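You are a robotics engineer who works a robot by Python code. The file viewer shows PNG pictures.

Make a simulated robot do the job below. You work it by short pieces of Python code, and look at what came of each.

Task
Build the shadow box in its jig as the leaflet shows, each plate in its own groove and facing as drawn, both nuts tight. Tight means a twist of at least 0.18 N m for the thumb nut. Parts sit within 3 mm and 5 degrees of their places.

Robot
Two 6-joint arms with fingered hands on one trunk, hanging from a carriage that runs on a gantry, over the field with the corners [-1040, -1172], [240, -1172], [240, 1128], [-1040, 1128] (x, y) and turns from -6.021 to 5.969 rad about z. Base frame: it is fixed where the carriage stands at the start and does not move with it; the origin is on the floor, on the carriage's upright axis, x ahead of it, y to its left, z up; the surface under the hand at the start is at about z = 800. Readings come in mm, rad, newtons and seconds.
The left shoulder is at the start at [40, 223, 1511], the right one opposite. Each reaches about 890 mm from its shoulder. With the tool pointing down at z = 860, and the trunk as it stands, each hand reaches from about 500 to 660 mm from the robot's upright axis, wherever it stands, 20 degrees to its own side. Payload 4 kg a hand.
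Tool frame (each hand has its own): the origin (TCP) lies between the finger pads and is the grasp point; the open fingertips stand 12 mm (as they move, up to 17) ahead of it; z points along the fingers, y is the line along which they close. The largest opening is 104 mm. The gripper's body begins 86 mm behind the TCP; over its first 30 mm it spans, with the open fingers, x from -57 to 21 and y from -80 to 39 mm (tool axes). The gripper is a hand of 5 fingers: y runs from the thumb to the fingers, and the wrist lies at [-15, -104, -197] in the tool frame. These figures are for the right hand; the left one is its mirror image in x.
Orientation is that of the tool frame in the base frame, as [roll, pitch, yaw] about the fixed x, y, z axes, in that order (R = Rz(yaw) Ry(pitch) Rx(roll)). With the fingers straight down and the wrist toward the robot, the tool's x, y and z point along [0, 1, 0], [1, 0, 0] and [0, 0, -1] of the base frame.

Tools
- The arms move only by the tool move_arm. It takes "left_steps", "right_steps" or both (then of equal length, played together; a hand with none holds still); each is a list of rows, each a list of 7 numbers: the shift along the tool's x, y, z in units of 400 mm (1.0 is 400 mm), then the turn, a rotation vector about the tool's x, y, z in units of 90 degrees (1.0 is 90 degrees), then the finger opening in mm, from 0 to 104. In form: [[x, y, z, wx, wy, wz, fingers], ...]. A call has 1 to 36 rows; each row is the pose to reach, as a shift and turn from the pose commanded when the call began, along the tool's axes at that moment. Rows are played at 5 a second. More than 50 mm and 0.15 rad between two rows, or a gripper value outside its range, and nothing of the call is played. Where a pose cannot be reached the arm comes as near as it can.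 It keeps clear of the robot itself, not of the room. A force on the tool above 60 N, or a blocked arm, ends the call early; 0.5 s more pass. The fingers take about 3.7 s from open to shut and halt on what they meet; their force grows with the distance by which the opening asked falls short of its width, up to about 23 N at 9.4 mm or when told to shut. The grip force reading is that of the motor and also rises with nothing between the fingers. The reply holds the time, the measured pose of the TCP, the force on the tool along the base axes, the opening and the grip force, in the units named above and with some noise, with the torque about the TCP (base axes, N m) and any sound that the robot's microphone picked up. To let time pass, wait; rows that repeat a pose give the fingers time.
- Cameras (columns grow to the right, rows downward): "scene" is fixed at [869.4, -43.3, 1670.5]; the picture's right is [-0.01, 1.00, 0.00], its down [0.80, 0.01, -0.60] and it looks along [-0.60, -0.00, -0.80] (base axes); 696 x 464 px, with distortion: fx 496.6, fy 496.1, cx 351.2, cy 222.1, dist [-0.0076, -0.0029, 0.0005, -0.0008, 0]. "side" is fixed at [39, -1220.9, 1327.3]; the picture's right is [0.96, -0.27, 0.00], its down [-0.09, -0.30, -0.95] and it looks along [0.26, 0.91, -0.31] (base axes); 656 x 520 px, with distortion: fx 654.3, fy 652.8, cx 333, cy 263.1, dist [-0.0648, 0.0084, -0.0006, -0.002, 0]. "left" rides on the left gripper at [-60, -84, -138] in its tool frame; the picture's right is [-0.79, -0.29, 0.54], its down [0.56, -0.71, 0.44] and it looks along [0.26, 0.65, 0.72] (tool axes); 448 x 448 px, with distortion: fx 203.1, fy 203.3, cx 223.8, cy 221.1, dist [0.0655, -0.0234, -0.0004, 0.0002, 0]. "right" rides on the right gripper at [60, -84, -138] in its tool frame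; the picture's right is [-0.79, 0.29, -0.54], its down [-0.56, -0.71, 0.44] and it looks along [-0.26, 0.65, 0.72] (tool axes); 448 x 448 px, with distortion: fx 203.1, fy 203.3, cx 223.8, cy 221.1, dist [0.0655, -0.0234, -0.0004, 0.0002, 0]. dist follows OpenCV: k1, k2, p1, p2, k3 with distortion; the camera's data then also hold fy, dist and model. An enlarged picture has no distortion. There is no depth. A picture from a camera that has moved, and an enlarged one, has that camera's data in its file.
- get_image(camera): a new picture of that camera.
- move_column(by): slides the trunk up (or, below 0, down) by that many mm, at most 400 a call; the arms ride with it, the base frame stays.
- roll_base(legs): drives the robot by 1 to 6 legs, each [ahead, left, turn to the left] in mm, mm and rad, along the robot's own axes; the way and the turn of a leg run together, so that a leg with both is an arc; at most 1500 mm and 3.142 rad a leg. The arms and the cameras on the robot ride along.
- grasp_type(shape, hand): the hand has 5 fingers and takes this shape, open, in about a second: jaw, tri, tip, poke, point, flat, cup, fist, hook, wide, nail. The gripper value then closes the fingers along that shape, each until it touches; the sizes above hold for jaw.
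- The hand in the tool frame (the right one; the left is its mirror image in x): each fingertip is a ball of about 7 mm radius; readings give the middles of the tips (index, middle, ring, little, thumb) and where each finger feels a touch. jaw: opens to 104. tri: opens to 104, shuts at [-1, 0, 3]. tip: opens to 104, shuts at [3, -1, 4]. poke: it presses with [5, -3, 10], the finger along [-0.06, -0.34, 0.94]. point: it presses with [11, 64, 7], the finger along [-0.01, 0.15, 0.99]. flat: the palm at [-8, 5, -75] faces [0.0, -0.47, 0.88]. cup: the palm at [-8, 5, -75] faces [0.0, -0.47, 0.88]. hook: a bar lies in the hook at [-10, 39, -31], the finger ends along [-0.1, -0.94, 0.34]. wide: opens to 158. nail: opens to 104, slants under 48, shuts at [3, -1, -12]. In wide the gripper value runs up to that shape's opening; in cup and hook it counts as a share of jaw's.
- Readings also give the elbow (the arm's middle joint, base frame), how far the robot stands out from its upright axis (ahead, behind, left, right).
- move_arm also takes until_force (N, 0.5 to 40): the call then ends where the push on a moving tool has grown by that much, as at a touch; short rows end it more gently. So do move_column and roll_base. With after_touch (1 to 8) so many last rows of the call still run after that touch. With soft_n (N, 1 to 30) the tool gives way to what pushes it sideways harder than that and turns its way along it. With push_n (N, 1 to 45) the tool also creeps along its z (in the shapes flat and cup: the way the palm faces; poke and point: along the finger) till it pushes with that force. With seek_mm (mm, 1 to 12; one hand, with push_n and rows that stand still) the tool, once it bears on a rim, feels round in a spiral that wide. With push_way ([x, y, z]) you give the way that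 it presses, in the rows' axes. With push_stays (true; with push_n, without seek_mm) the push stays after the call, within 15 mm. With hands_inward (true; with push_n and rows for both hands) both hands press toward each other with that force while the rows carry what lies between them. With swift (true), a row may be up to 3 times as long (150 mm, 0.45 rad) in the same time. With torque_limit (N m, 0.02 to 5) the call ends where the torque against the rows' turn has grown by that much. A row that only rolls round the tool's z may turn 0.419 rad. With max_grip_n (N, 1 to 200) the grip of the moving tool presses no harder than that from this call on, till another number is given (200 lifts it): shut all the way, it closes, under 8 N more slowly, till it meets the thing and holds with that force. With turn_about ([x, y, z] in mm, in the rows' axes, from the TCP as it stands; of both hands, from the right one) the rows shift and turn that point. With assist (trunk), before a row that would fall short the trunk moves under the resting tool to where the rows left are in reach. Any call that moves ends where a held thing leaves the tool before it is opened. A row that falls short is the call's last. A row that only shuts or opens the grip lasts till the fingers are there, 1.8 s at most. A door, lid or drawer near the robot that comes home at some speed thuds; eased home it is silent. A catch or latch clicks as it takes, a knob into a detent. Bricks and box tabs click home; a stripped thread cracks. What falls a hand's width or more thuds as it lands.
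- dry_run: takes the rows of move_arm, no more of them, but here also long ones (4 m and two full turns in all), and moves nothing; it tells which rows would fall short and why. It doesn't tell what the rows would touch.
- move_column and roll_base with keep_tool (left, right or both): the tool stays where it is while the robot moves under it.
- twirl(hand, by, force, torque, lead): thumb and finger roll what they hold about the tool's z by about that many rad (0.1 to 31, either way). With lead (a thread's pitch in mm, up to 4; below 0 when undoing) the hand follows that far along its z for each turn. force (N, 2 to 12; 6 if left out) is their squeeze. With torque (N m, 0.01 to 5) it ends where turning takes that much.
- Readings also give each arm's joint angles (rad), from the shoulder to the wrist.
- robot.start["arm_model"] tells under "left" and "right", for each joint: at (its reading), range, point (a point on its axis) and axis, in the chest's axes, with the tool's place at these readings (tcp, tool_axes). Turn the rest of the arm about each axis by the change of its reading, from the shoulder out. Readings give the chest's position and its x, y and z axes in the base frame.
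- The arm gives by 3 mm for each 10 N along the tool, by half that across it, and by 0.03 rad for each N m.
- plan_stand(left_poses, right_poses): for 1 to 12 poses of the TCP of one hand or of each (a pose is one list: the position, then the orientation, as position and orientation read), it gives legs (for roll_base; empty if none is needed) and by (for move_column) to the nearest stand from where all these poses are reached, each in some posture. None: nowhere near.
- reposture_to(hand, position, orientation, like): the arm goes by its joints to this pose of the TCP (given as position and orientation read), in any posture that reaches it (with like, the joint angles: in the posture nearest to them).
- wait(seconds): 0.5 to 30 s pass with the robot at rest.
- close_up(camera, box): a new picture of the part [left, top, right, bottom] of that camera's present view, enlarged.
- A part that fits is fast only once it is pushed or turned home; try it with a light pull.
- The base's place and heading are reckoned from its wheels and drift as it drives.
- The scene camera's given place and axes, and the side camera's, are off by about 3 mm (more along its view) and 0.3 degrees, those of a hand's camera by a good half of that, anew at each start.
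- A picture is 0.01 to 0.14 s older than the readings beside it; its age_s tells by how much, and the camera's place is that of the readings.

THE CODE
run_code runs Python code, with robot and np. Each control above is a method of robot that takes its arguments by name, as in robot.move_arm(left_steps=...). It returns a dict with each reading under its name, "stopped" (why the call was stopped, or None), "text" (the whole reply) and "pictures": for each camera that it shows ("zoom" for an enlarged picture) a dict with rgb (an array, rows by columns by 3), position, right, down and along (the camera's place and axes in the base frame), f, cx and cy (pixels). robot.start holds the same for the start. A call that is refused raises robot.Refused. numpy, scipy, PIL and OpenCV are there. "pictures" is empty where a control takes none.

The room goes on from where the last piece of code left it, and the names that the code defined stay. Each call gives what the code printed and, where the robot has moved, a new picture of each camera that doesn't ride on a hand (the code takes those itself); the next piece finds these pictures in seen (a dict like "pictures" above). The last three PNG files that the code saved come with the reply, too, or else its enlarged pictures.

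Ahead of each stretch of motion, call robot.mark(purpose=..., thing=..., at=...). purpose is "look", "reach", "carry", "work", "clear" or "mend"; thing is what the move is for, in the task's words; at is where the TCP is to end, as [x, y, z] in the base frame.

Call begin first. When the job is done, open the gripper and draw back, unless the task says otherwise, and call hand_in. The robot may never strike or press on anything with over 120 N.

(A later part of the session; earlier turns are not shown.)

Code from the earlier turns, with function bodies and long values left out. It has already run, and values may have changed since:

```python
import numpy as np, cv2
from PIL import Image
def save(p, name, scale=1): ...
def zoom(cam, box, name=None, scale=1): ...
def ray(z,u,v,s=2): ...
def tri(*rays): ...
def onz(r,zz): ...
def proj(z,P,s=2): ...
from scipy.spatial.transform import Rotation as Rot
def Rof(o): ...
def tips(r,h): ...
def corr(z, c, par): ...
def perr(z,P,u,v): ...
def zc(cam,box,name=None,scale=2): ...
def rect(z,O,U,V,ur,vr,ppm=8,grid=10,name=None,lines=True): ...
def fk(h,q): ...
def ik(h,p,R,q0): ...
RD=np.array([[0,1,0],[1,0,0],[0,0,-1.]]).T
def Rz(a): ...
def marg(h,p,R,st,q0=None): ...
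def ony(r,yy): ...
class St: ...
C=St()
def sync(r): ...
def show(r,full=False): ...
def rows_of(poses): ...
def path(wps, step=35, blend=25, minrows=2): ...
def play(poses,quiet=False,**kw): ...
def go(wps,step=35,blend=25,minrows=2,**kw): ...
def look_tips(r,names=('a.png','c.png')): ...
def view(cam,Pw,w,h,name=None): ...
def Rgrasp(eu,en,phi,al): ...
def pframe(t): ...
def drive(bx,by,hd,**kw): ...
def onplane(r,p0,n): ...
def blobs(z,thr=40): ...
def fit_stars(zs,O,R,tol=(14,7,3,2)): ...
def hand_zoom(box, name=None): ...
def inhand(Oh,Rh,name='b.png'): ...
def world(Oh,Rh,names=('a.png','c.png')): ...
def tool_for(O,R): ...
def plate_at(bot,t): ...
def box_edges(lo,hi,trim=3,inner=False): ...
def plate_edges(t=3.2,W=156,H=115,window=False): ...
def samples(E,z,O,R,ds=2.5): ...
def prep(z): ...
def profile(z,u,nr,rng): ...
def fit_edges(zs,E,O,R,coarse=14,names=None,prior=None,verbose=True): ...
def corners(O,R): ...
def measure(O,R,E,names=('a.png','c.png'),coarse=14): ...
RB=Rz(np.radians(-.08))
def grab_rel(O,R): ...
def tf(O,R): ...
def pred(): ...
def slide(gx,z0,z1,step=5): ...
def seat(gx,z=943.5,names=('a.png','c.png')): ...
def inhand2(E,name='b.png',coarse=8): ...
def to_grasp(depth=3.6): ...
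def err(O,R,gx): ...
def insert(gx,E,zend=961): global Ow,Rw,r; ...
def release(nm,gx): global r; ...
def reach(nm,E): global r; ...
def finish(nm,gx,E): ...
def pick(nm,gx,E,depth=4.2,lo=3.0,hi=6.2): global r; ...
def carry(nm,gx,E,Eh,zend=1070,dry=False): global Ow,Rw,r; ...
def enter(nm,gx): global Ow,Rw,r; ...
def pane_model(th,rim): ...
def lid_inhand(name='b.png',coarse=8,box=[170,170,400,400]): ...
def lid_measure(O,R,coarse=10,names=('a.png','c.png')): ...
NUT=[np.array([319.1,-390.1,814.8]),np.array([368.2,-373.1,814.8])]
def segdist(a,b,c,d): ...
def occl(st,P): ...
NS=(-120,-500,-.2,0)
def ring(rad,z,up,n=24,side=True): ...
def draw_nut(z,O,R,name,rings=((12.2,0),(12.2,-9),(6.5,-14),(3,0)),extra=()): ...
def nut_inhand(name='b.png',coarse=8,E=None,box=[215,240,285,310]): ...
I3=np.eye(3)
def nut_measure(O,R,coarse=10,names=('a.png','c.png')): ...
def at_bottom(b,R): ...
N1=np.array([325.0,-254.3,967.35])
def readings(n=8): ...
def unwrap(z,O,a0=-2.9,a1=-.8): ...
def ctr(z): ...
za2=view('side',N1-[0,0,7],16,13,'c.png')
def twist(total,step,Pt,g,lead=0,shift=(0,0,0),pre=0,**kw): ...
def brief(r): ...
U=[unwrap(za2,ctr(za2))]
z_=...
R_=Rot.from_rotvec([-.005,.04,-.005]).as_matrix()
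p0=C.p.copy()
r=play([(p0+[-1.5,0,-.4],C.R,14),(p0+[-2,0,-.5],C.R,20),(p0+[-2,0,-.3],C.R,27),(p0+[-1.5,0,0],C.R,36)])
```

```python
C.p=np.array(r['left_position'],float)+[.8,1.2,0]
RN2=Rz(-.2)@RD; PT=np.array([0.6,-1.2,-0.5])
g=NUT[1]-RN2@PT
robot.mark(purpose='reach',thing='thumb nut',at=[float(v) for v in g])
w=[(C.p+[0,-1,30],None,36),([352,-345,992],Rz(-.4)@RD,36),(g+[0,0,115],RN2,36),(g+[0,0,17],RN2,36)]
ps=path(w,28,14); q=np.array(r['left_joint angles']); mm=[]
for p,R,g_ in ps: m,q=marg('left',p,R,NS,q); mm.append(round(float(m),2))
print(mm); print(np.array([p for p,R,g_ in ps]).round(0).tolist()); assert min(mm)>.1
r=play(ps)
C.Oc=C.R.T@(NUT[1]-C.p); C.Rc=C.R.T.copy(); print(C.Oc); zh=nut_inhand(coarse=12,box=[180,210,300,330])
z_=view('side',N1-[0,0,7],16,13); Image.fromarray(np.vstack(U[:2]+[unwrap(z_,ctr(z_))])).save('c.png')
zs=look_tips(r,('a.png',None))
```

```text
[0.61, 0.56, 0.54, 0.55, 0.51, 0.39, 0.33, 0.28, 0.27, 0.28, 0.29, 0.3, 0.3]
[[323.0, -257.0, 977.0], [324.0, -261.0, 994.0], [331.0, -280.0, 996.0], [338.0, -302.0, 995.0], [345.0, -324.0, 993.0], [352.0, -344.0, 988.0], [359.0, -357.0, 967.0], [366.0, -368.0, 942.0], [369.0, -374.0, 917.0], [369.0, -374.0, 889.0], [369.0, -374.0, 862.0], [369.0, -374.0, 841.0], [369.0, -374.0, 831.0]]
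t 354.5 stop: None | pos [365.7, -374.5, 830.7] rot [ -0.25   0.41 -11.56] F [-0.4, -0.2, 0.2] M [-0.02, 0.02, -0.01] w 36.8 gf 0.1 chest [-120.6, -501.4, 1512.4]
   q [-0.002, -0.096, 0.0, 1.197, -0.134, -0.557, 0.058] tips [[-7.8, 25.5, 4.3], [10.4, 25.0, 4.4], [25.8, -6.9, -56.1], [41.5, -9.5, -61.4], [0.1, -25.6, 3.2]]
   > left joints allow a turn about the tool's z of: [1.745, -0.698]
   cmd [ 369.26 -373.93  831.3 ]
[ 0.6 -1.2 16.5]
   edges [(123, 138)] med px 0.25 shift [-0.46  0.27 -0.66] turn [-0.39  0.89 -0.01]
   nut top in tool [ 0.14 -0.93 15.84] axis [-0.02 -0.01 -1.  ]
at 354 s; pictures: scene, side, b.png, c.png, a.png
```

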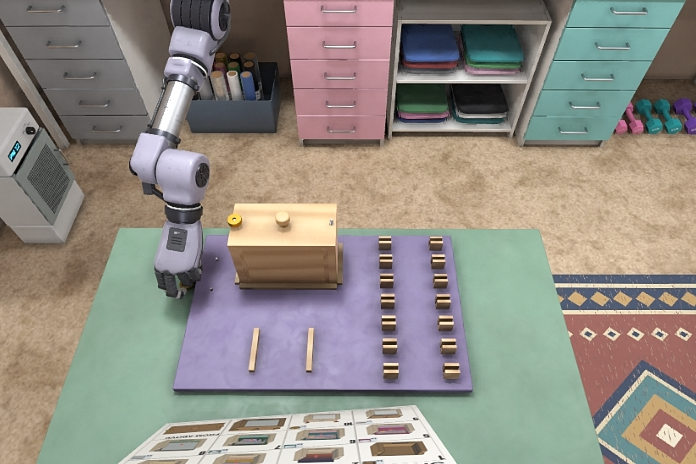

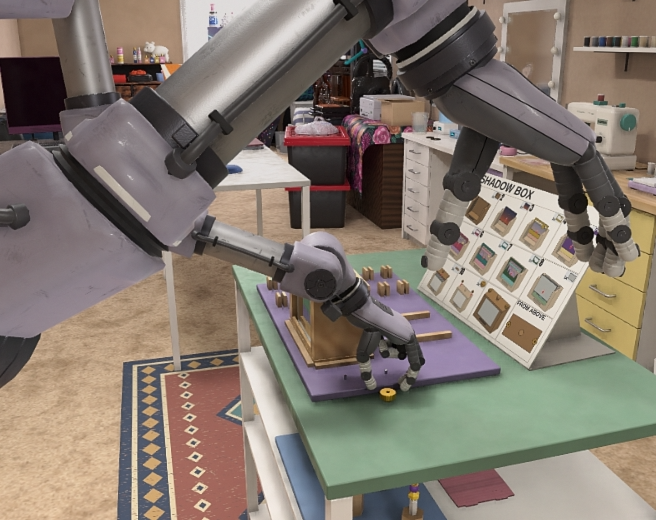

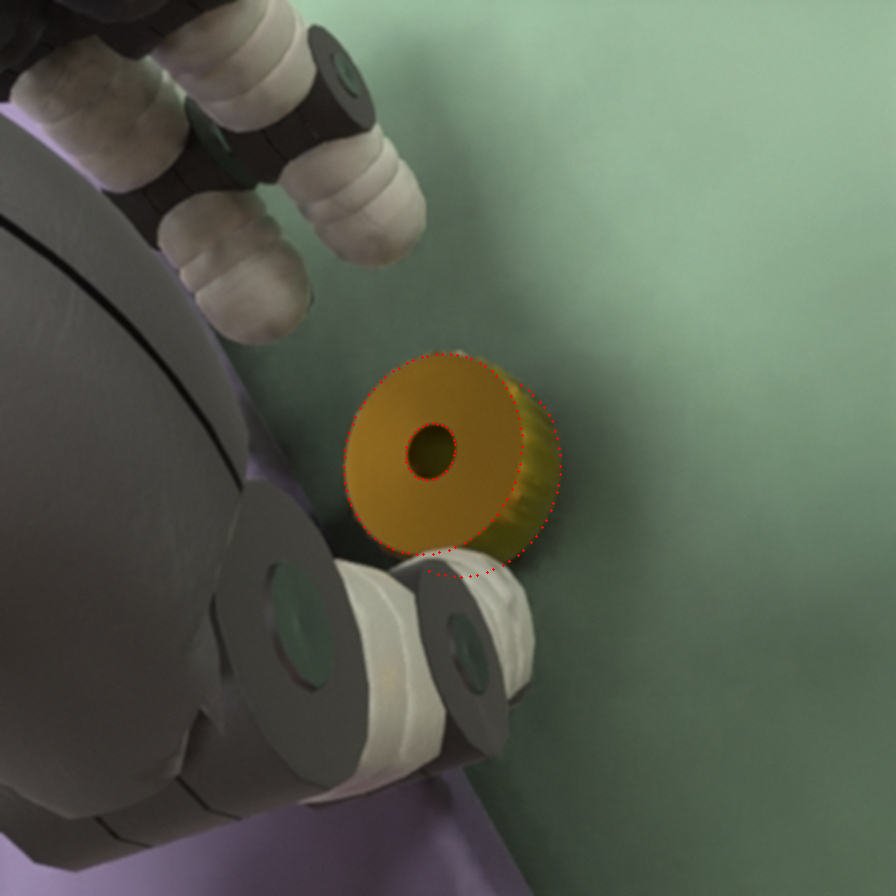

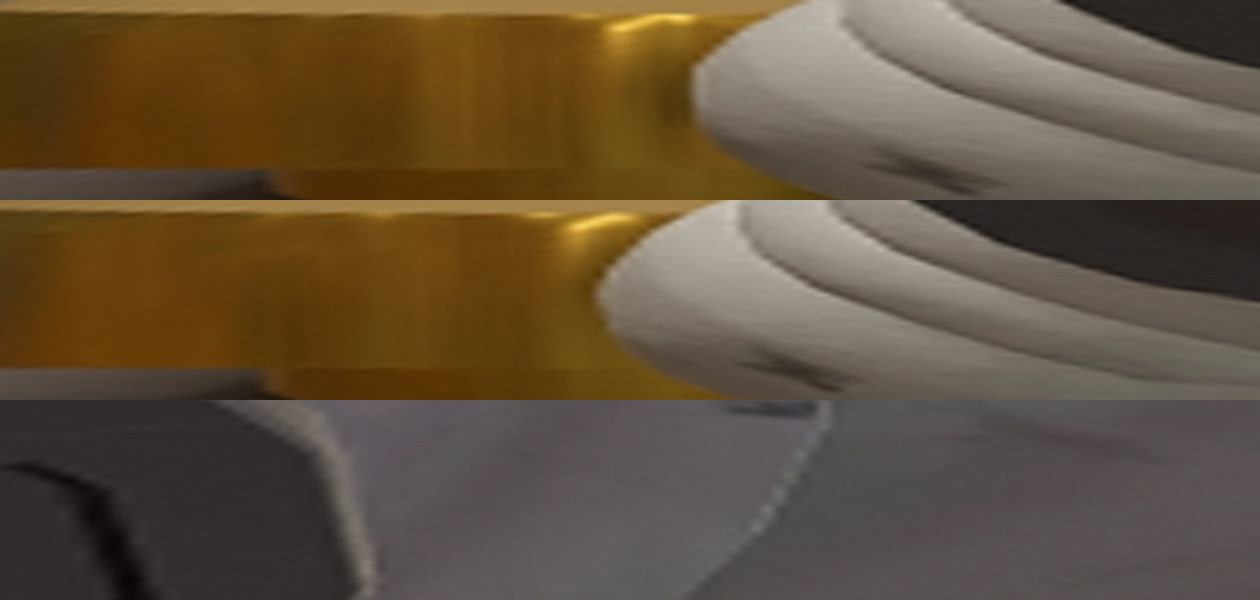

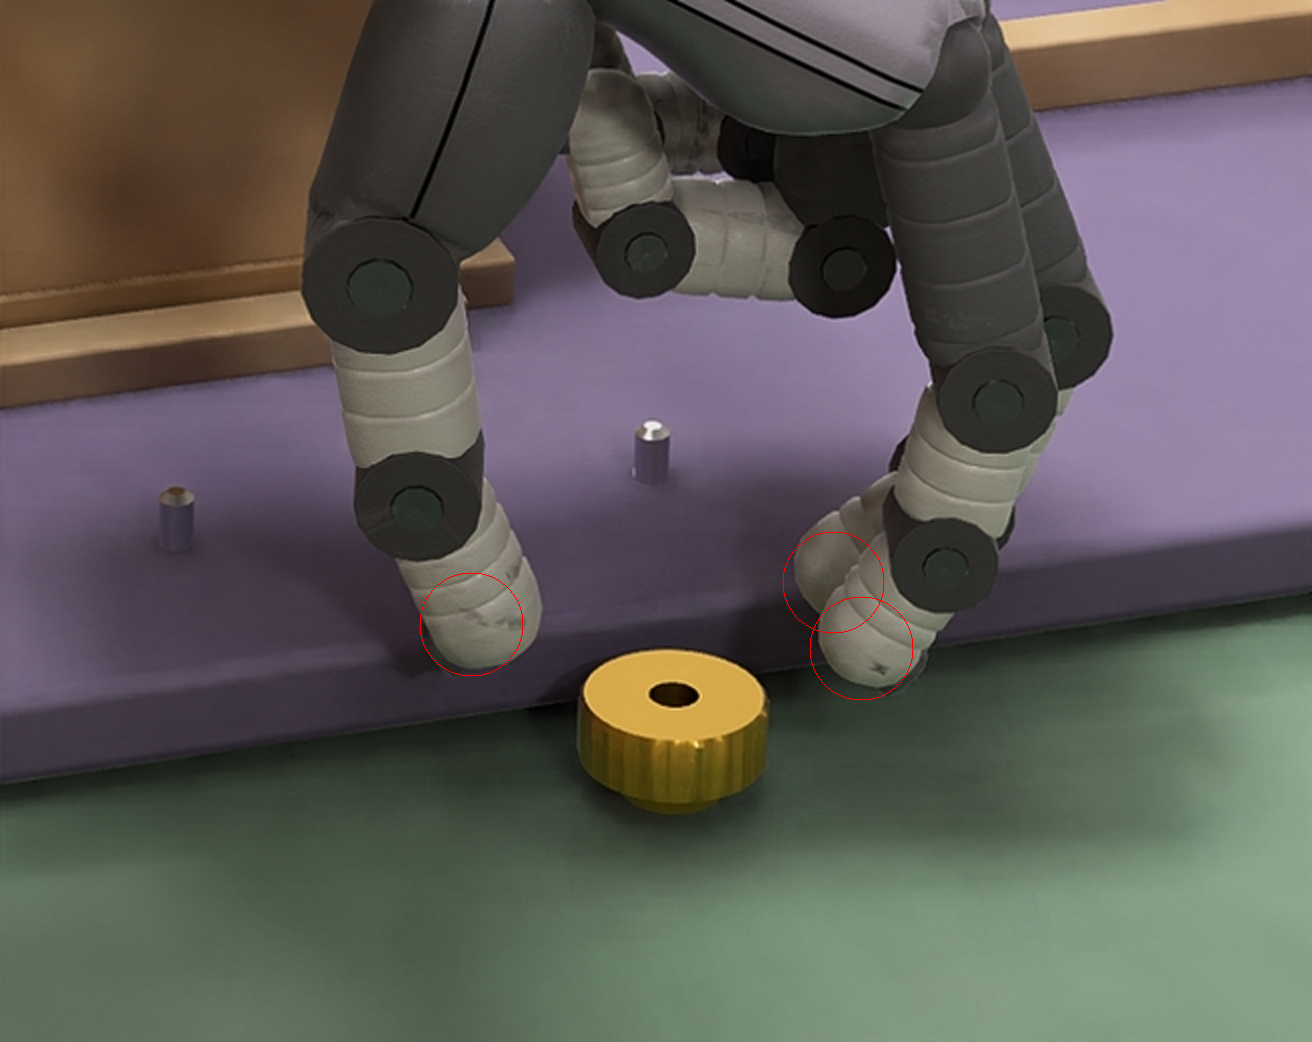

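```python
d=C.R@(np.array([.3,-.7,16.2])-[.9,-1.3,-.7]); g=C.p+d
r=play(path([(g,RN2,35)],step=9)+[(g,RN2,8)]*2,max_grip_n=8)
C.Oc=np.array([.9,-1.3,-.7]); zh=nut_inhand(coarse=6,box=[190,215,290,315]); assert 15<r['left_width']<24
SP=np.array([325.2,-80.3,966.])
robot.mark(purpose='carry',thing='thumb nut',at=[326.5,-79.5,971.5])
r=play([(C.p+[0,0,h],RN2,8) for h in (3,10,18,26)])
zh=nut_inhand(coarse=4,box=[190,215,290,315])
for sgn in (1,-1):
    q=None
    for y in np.arange(0,2.3,.3)*sgn+.4:
        m,q=marg('left',SP+[0,0,3],Rz(y)@RD,NS,q); print(round(y,1),round(float(m),2),q)
zs=[view('side',SP,16,13),view('scene',SP,18,12)]
draw_nut(zs[1],SP,I3,'c.png',rings=((2,0),(3,-1.5),(3,-12.6)))
```

```text
t 357.0 stop: None | pos [368.5, -374.8, 812.7] rot [ -0.31   0.35 -11.56] F [-0.9, 0.4, -1.2] M [0.0, 0.02, -0.01] w 20.9 gf 8.1 chest [-120.6, -501.4, 1512.4]
   q [0.03, -0.093, 0.0, 1.094, -0.15, -0.487, 0.082] tips [[-7.4, 15.4, 3.8], [9.2, 16.1, 3.8], [26.4, -7.2, -62.3], [42.9, -9.6, -67.1], [1.1, -17.8, 1.9]]
   > left_mean force: [-0.06, 0.15, 0.0]
   > left_touch: [[-5.2, 10.4, 3.7], [6.6, 12.4, 4.6], -, -, [-0.1, -12.2, 1.9]]
   > right_mean force: [0.02, -0.2, 0.01]
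   > left joints allow a turn about the tool's z of: [1.396, 0.0]
   cmd [ 369.73 -374.63  814.4 ]
   edges [(101, 136)] med px 0.25 shift [ 0.5   0.41 -0.26] turn [ 0.26 -2.52  2.34]
   nut top in tool [ 1.4  -0.89 -0.96] axis [ 0.03 -0.   -1.  ]
t 358.2 stop: None | pos [368.0, -374.0, 840.8] rot [ -0.31   0.35 -11.56] F [0.8, -0.7, -0.8] M [-0.01, -0.01, 0.03] w 20.3 gf 7.6 chest [-120.6, -501.4, 1512.4]
   q [-0.012, -0.101, 0.0, 1.241, -0.134, -0.59, 0.052] tips [[-7.3, 15.4, 3.9], [9.2, 16.1, 3.8], [26.8, -4.1, -65.0], [42.6, -8.4, -69.9], [1.1, -17.8, 1.9]]
   > left_touch: [[-4.9, 11.5, 3.7], [7.5, 11.7, 4.2], -, -, [0.5, -11.6, 1.6]]
   > left joints allow a turn about the tool's z of: [1.745, -0.698]
   cmd [ 369.73 -374.63  840.4 ]
   edges [(97, 136)] med px 0.22 shift [0.07 0.27 0.48] turn [0.4  0.92 0.82]
   nut top in tool [ 1.48 -0.62 -0.48] axis [ 0.01  0.01 -1.  ]
0.4 0.73 [-0.42  0.6   0.    1.76  0.02 -0.87  0.97]
0.7 0.77 [-0.34  0.5   0.    1.74 -0.13 -1.07  1.2 ]
1.0 0.73 [-0.25  0.42  0.    1.7  -0.24 -1.27  1.39]
1.3 0.54 [-0.15  0.36  0.    1.63 -0.3  -1.46  1.59]
1.6 0.37 [-0.05  0.32  0.    1.54 -0.31 -1.64  1.79]
1.9 0.21 [ 0.05  0.31  0.    1.44 -0.27 -1.79  2.02]
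2.2 0.09 [ 0.15  0.32  0.    1.33 -0.17 -1.92  2.26]
2.5 -0.03 [ 0.23  0.34  0.    1.21 -0.03 -2.01  2.52]
0.4 0.73 [-0.42  0.6   0.    1.76  0.02 -0.87  0.97]
0.1 0.68 [-0.47  0.71  0.    1.76  0.25 -0.69  0.67]
-0.2 0.66 [-0.49  0.81  0.    1.75  0.6  -0.57  0.24]
-0.5 0.69 [-0.46  0.91  0.    1.71  1.06 -0.57 -0.31]
-0.8 0.78 [-0.37  0.95  0.    1.62  1.44 -0.73 -0.85]
-1.1 0.92 [-0.23  0.93  0.    1.5   1.57 -0.99 -1.23]
-1.4 0.73 [-0.07  0.86  0.    1.37  1.55 -1.28 -1.53]
-1.7 0.46 [ 0.08  0.79  0.    1.25  1.43 -1.54 -1.79]
at 358 s; pictures: scene, side, b.png, c.png
```

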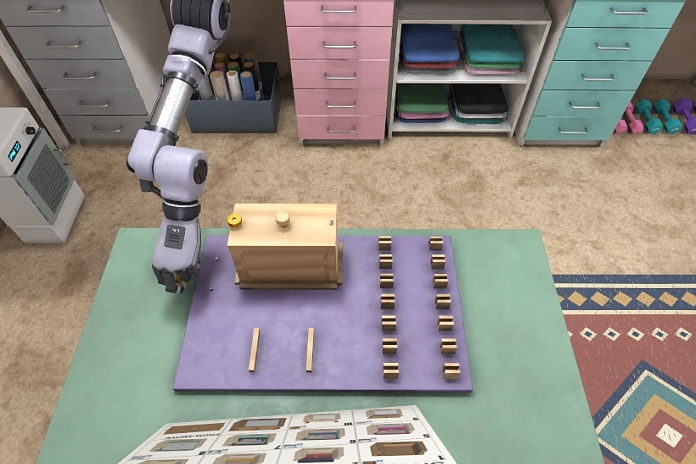

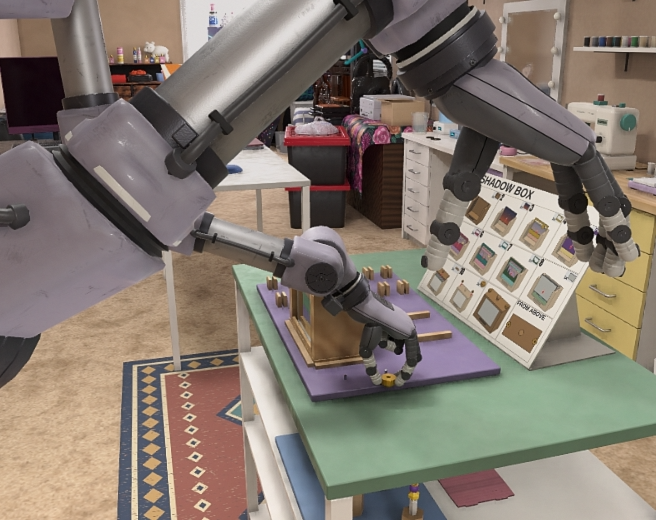

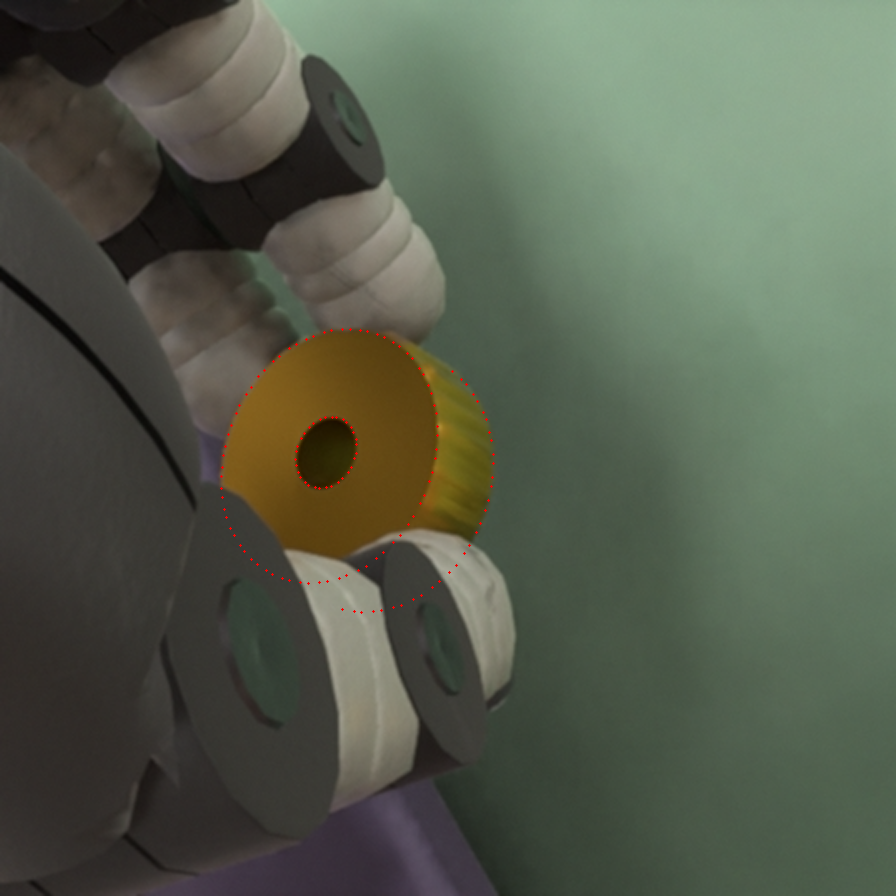

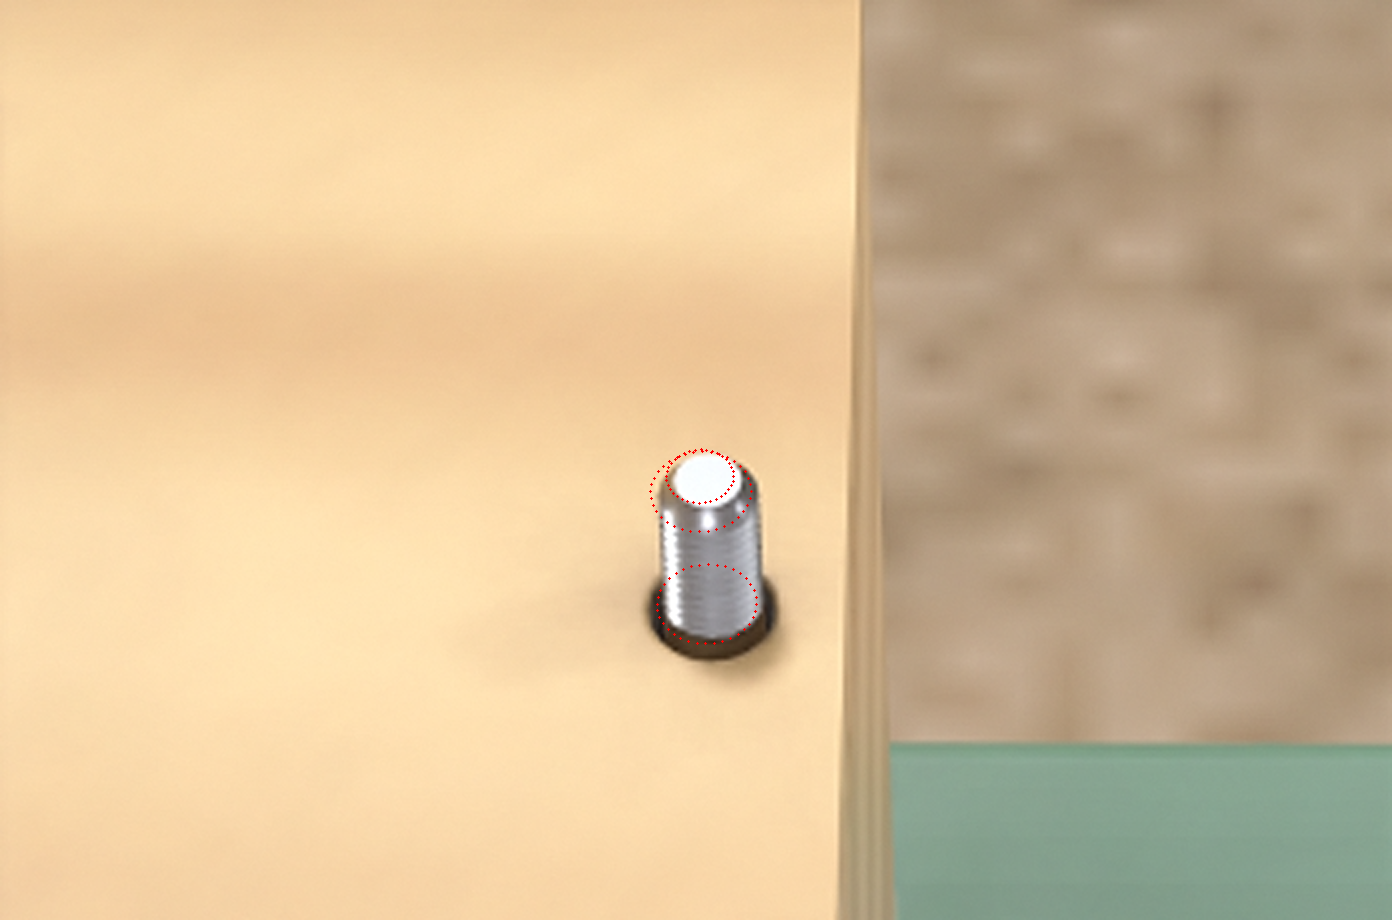

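```python
SP=onz(ray(zs[1],705,479),966.); print(SP)
C.Oh=np.array([1.4,-.8,-.7]); C.Rh=C.R.T.copy()
def tcp_for(O,yaw,Pt=None):
    R=Rz(yaw)@RD; return np.array(O,float)-R@(C.Oh if Pt is None else Pt),R
w=[(*tcp_for([369,-366,940],-.2),8),(*tcp_for([366,-315,1008],-.05),8),(*tcp_for([340,-130,1010],1.1),8),(*tcp_for([SP[0],SP[1]-3,999],1.55),8),(*tcp_for(SP+[0,0,20],1.6),8)]
ps=path(w,26,16); q=np.array(r['left_joint angles']); mm=[]
for p,R,g_ in ps: m,q=marg('left',p,R,NS,q); mm.append(round(float(m),2))
print(len(ps),mm); assert min(mm)>.1
print(robot.dry_run(left_steps=rows_of(ps))['text'])
r=play(ps)
O_=C.p+C.R@C.Oh
Ow,Rw=nut_measure(O_,I3,coarse=16); zh=nut_inhand(coarse=4,box=[190,215,290,315])
```

```text
[325.5  -79.98 966.  ]
22 [0.29, 0.29, 0.29, 0.28, 0.28, 0.3, 0.33, 0.36, 0.39, 0.42, 0.45, 0.48, 0.52, 0.55, 0.59, 0.58, 0.52, 0.46, 0.4, 0.34, 0.32, 0.32]
every row is in reach
left fingertips at the last pose, as now bent (base frame): [[332.0, -63.0, 980.0], [315.0, -63.0, 980.0], [299.0, -84.0, 1049.0], [283.0, -87.0, 1054.0], [326.0, -96.0, 982.0]]
t 363.1 stop: None | pos [325.7, -78.3, 983.5] rot [ 0.01  0.34 91.41] F [-0.5, 0.6, -0.5] M [-0.01, 0.0, 0.01] w 20.8 gf 7.9 chest [-120.6, -501.5, 1512.4]
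   q [-0.054, 0.346, 0.0, 1.585, -0.278, -1.677, 1.778] tips [[-7.3, 15.4, 3.9], [10.1, 15.9, 3.1], [27.2, -3.9, -66.0], [43.5, -6.4, -71.0], [1.1, -17.8, 1.9]]
   > left_touch: [[-5.1, 10.0, 4.3], [6.5, 10.9, 3.1], -, -, [0.3, -11.0, 1.9]]
   > left joints allow a turn about the tool's z of: [4.014, -0.698]
   cmd [326.88 -79.14 985.3 ]
   edges [(76, 140), (114, 138)] med px 0.21 shift [-1.39  1.52 -1.47] turn [-0.33  1.75 -1.23]
   nut top [324.11 -78.46 984.53] axis [0.03 0.01 1.  ] bottom [323.67 -78.54 970.43]
   edges [(97, 136)] med px 0.19 shift [-0.09 -0.16  0.03] turn [-1.1   2.06  0.19]
   nut top in tool [ 1.39 -0.78 -0.44] axis [-0.02 -0.01 -1.  ]
at 363 s; pictures: scene, side, a.png, c.png, b.png
```

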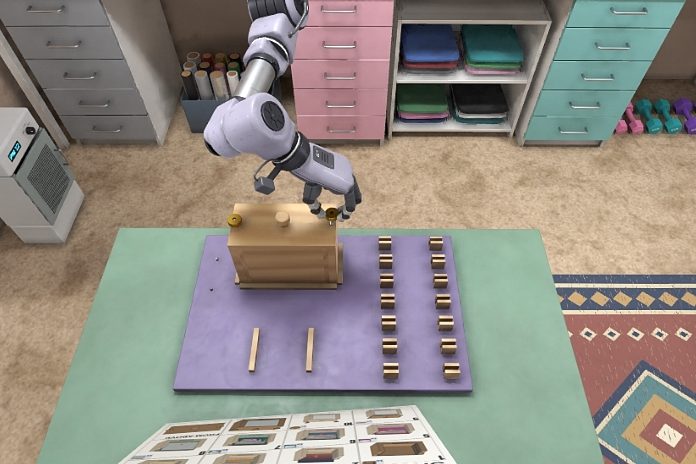

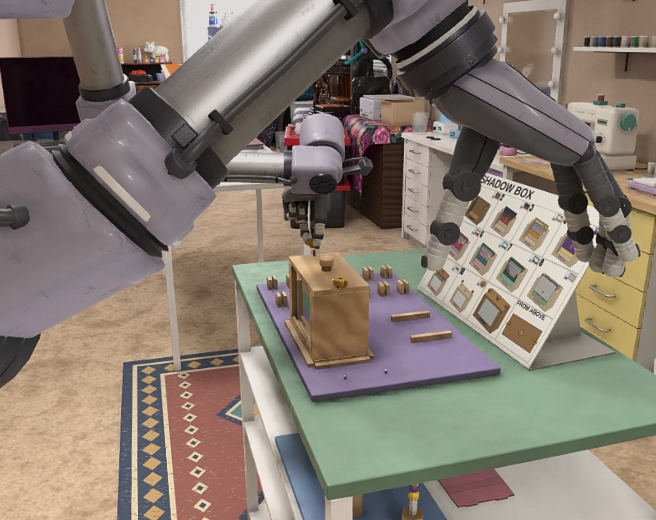

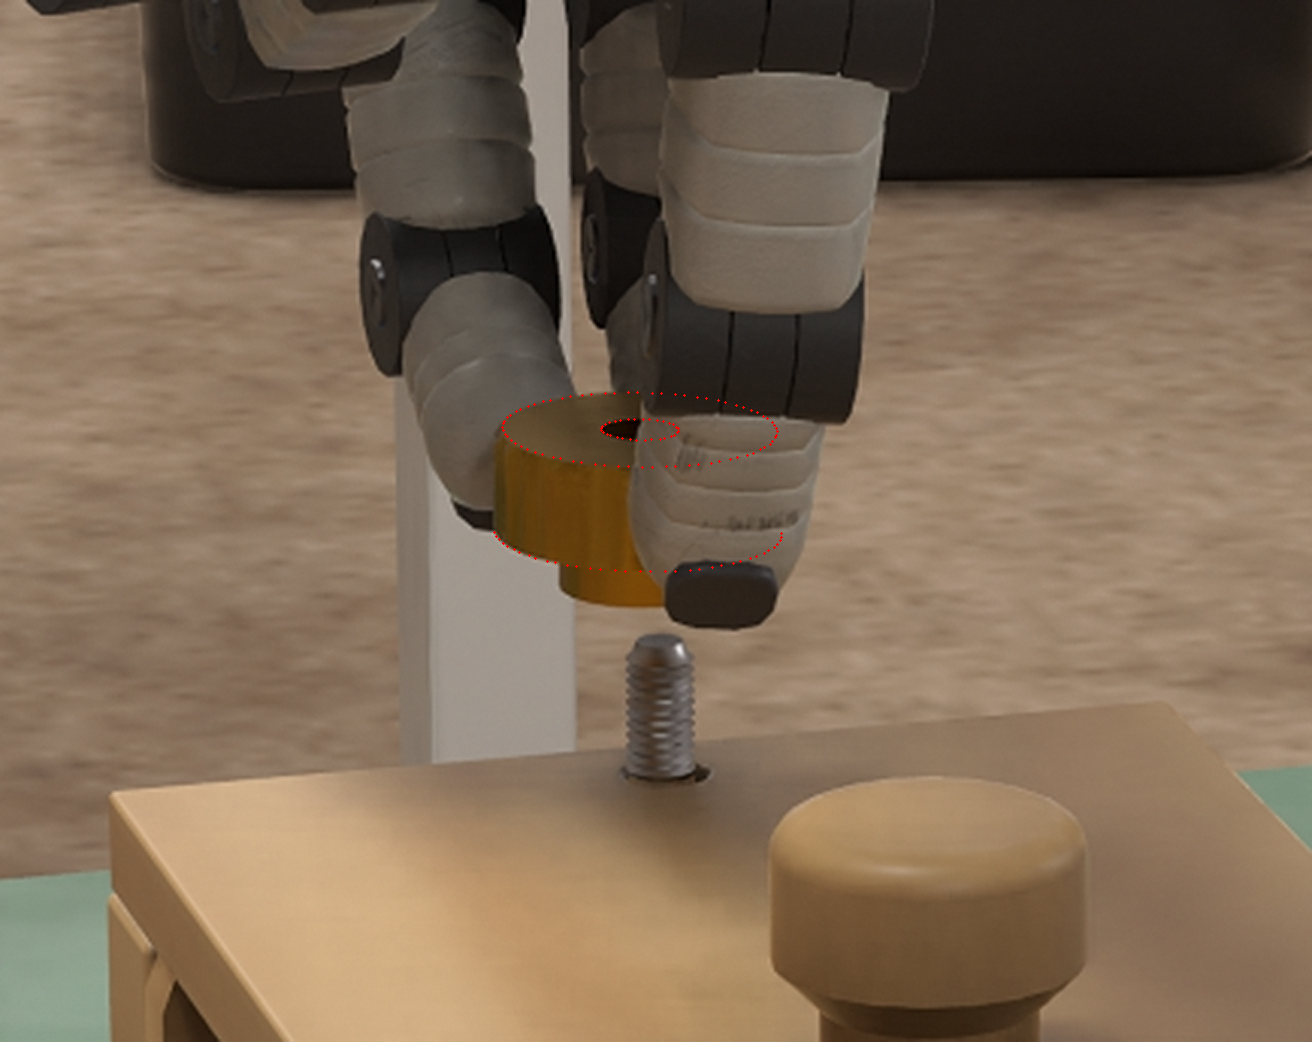

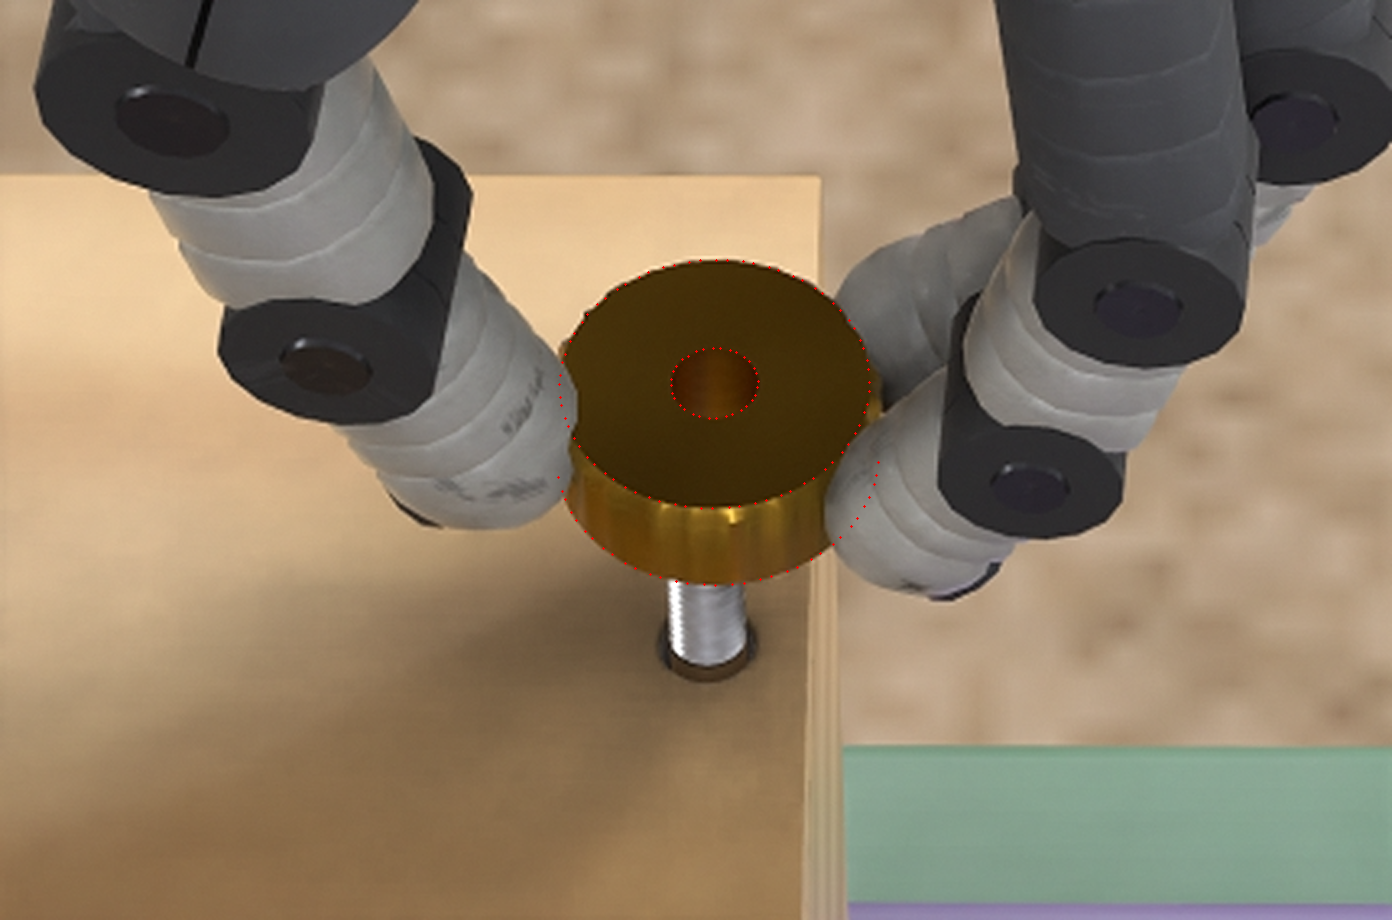

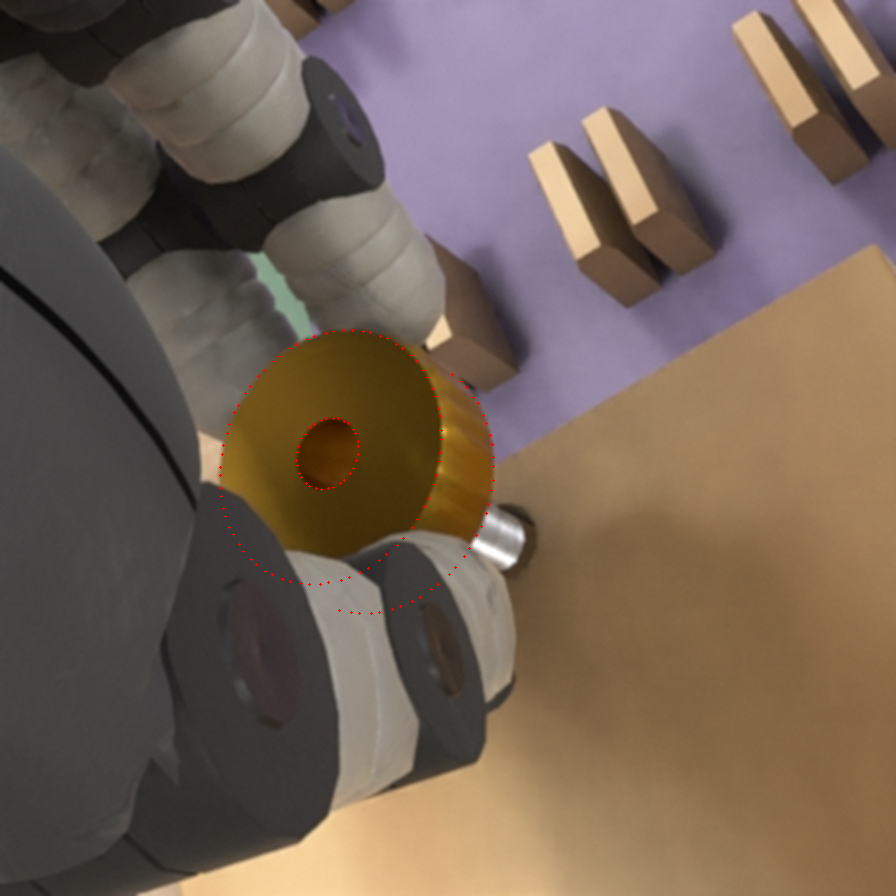

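```python
print('stud px',proj(C.zs[0],SP), ony(ray(C.zs[0],659,641),-80.0))
SP=np.array([(ony(ray(C.zs[0],659,641),-80.0)[0]+SP[0])/2,-80.0,966.]); print(SP)
z_=view('side',N1-[0,0,7],16,13); U3=unwrap(z_,ctr(z_))
grab_rel(Ow,Rw)
Rn=Rot.from_rotvec([.002,-.012,0]).as_matrix()@Rw
r=play([(*at_bottom([SP[0]+.2,SP[1]-.2,z],Rn),8) for z in (969.5,968,966.5,965,963.5,962,960.5,959,957.5,956.5)],until_force=2.5)
Ow,Rw=nut_measure(*pred(),names=('a.png','c.png')); zh=nut_inhand(name=None,coarse=4,box=[190,215,290,315])
Image.fromarray(np.vstack(U[:2]+[U3])).save('b.png')
```

```text
stud px [661.73 636.72] [325.27 -80.   965.63]
[325.38 -80.   966.  ]
t 365.3 stop: None | pos [327.7, -79.3, 971.3] rot [ 0.03 -0.39 91.81] F [-1.1, -0.7, -0.4] M [-0.01, 0.04, 0.02] w 20.0 gf 8.0 chest [-120.7, -501.3, 1512.4]
   q [-0.045, 0.323, 0.0, 1.536, -0.309, -1.639, 1.799] tips [[-7.3, 15.4, 3.9], [10.1, 16.6, 4.1], [27.2, -3.9, -66.0], [43.5, -6.4, -71.0], [1.1, -17.8, 1.9]]
   > left_touch: [[-4.5, 11.0, 4.0], [6.7, 12.2, 3.5], -, -, [-0.6, -12.2, 2.1]]
   > left joints allow a turn about the tool's z of: [4.014, -0.873]
   cmd [328.61 -80.83 971.4 ]
   edges [(81, 140), (114, 138)] med px 0.16 shift [-0.62  0.24  0.99] turn [ 0.28 -0.38  0.43]
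   nut top [325.22 -79.91 971.59] axis [ 0.01 -0.    1.  ] bottom [325.05 -79.9  957.49]
   edges [(94, 138)] med px 0.25 shift [-0.11  0.09 -0.14] turn [ 0.92 -0.65 -1.6 ]
   nut top in tool [ 1.29 -0.69 -0.59] axis [-0.01  0.   -1.  ]
at 365 s; pictures: scene, side, a.png, c.png, b.png
```

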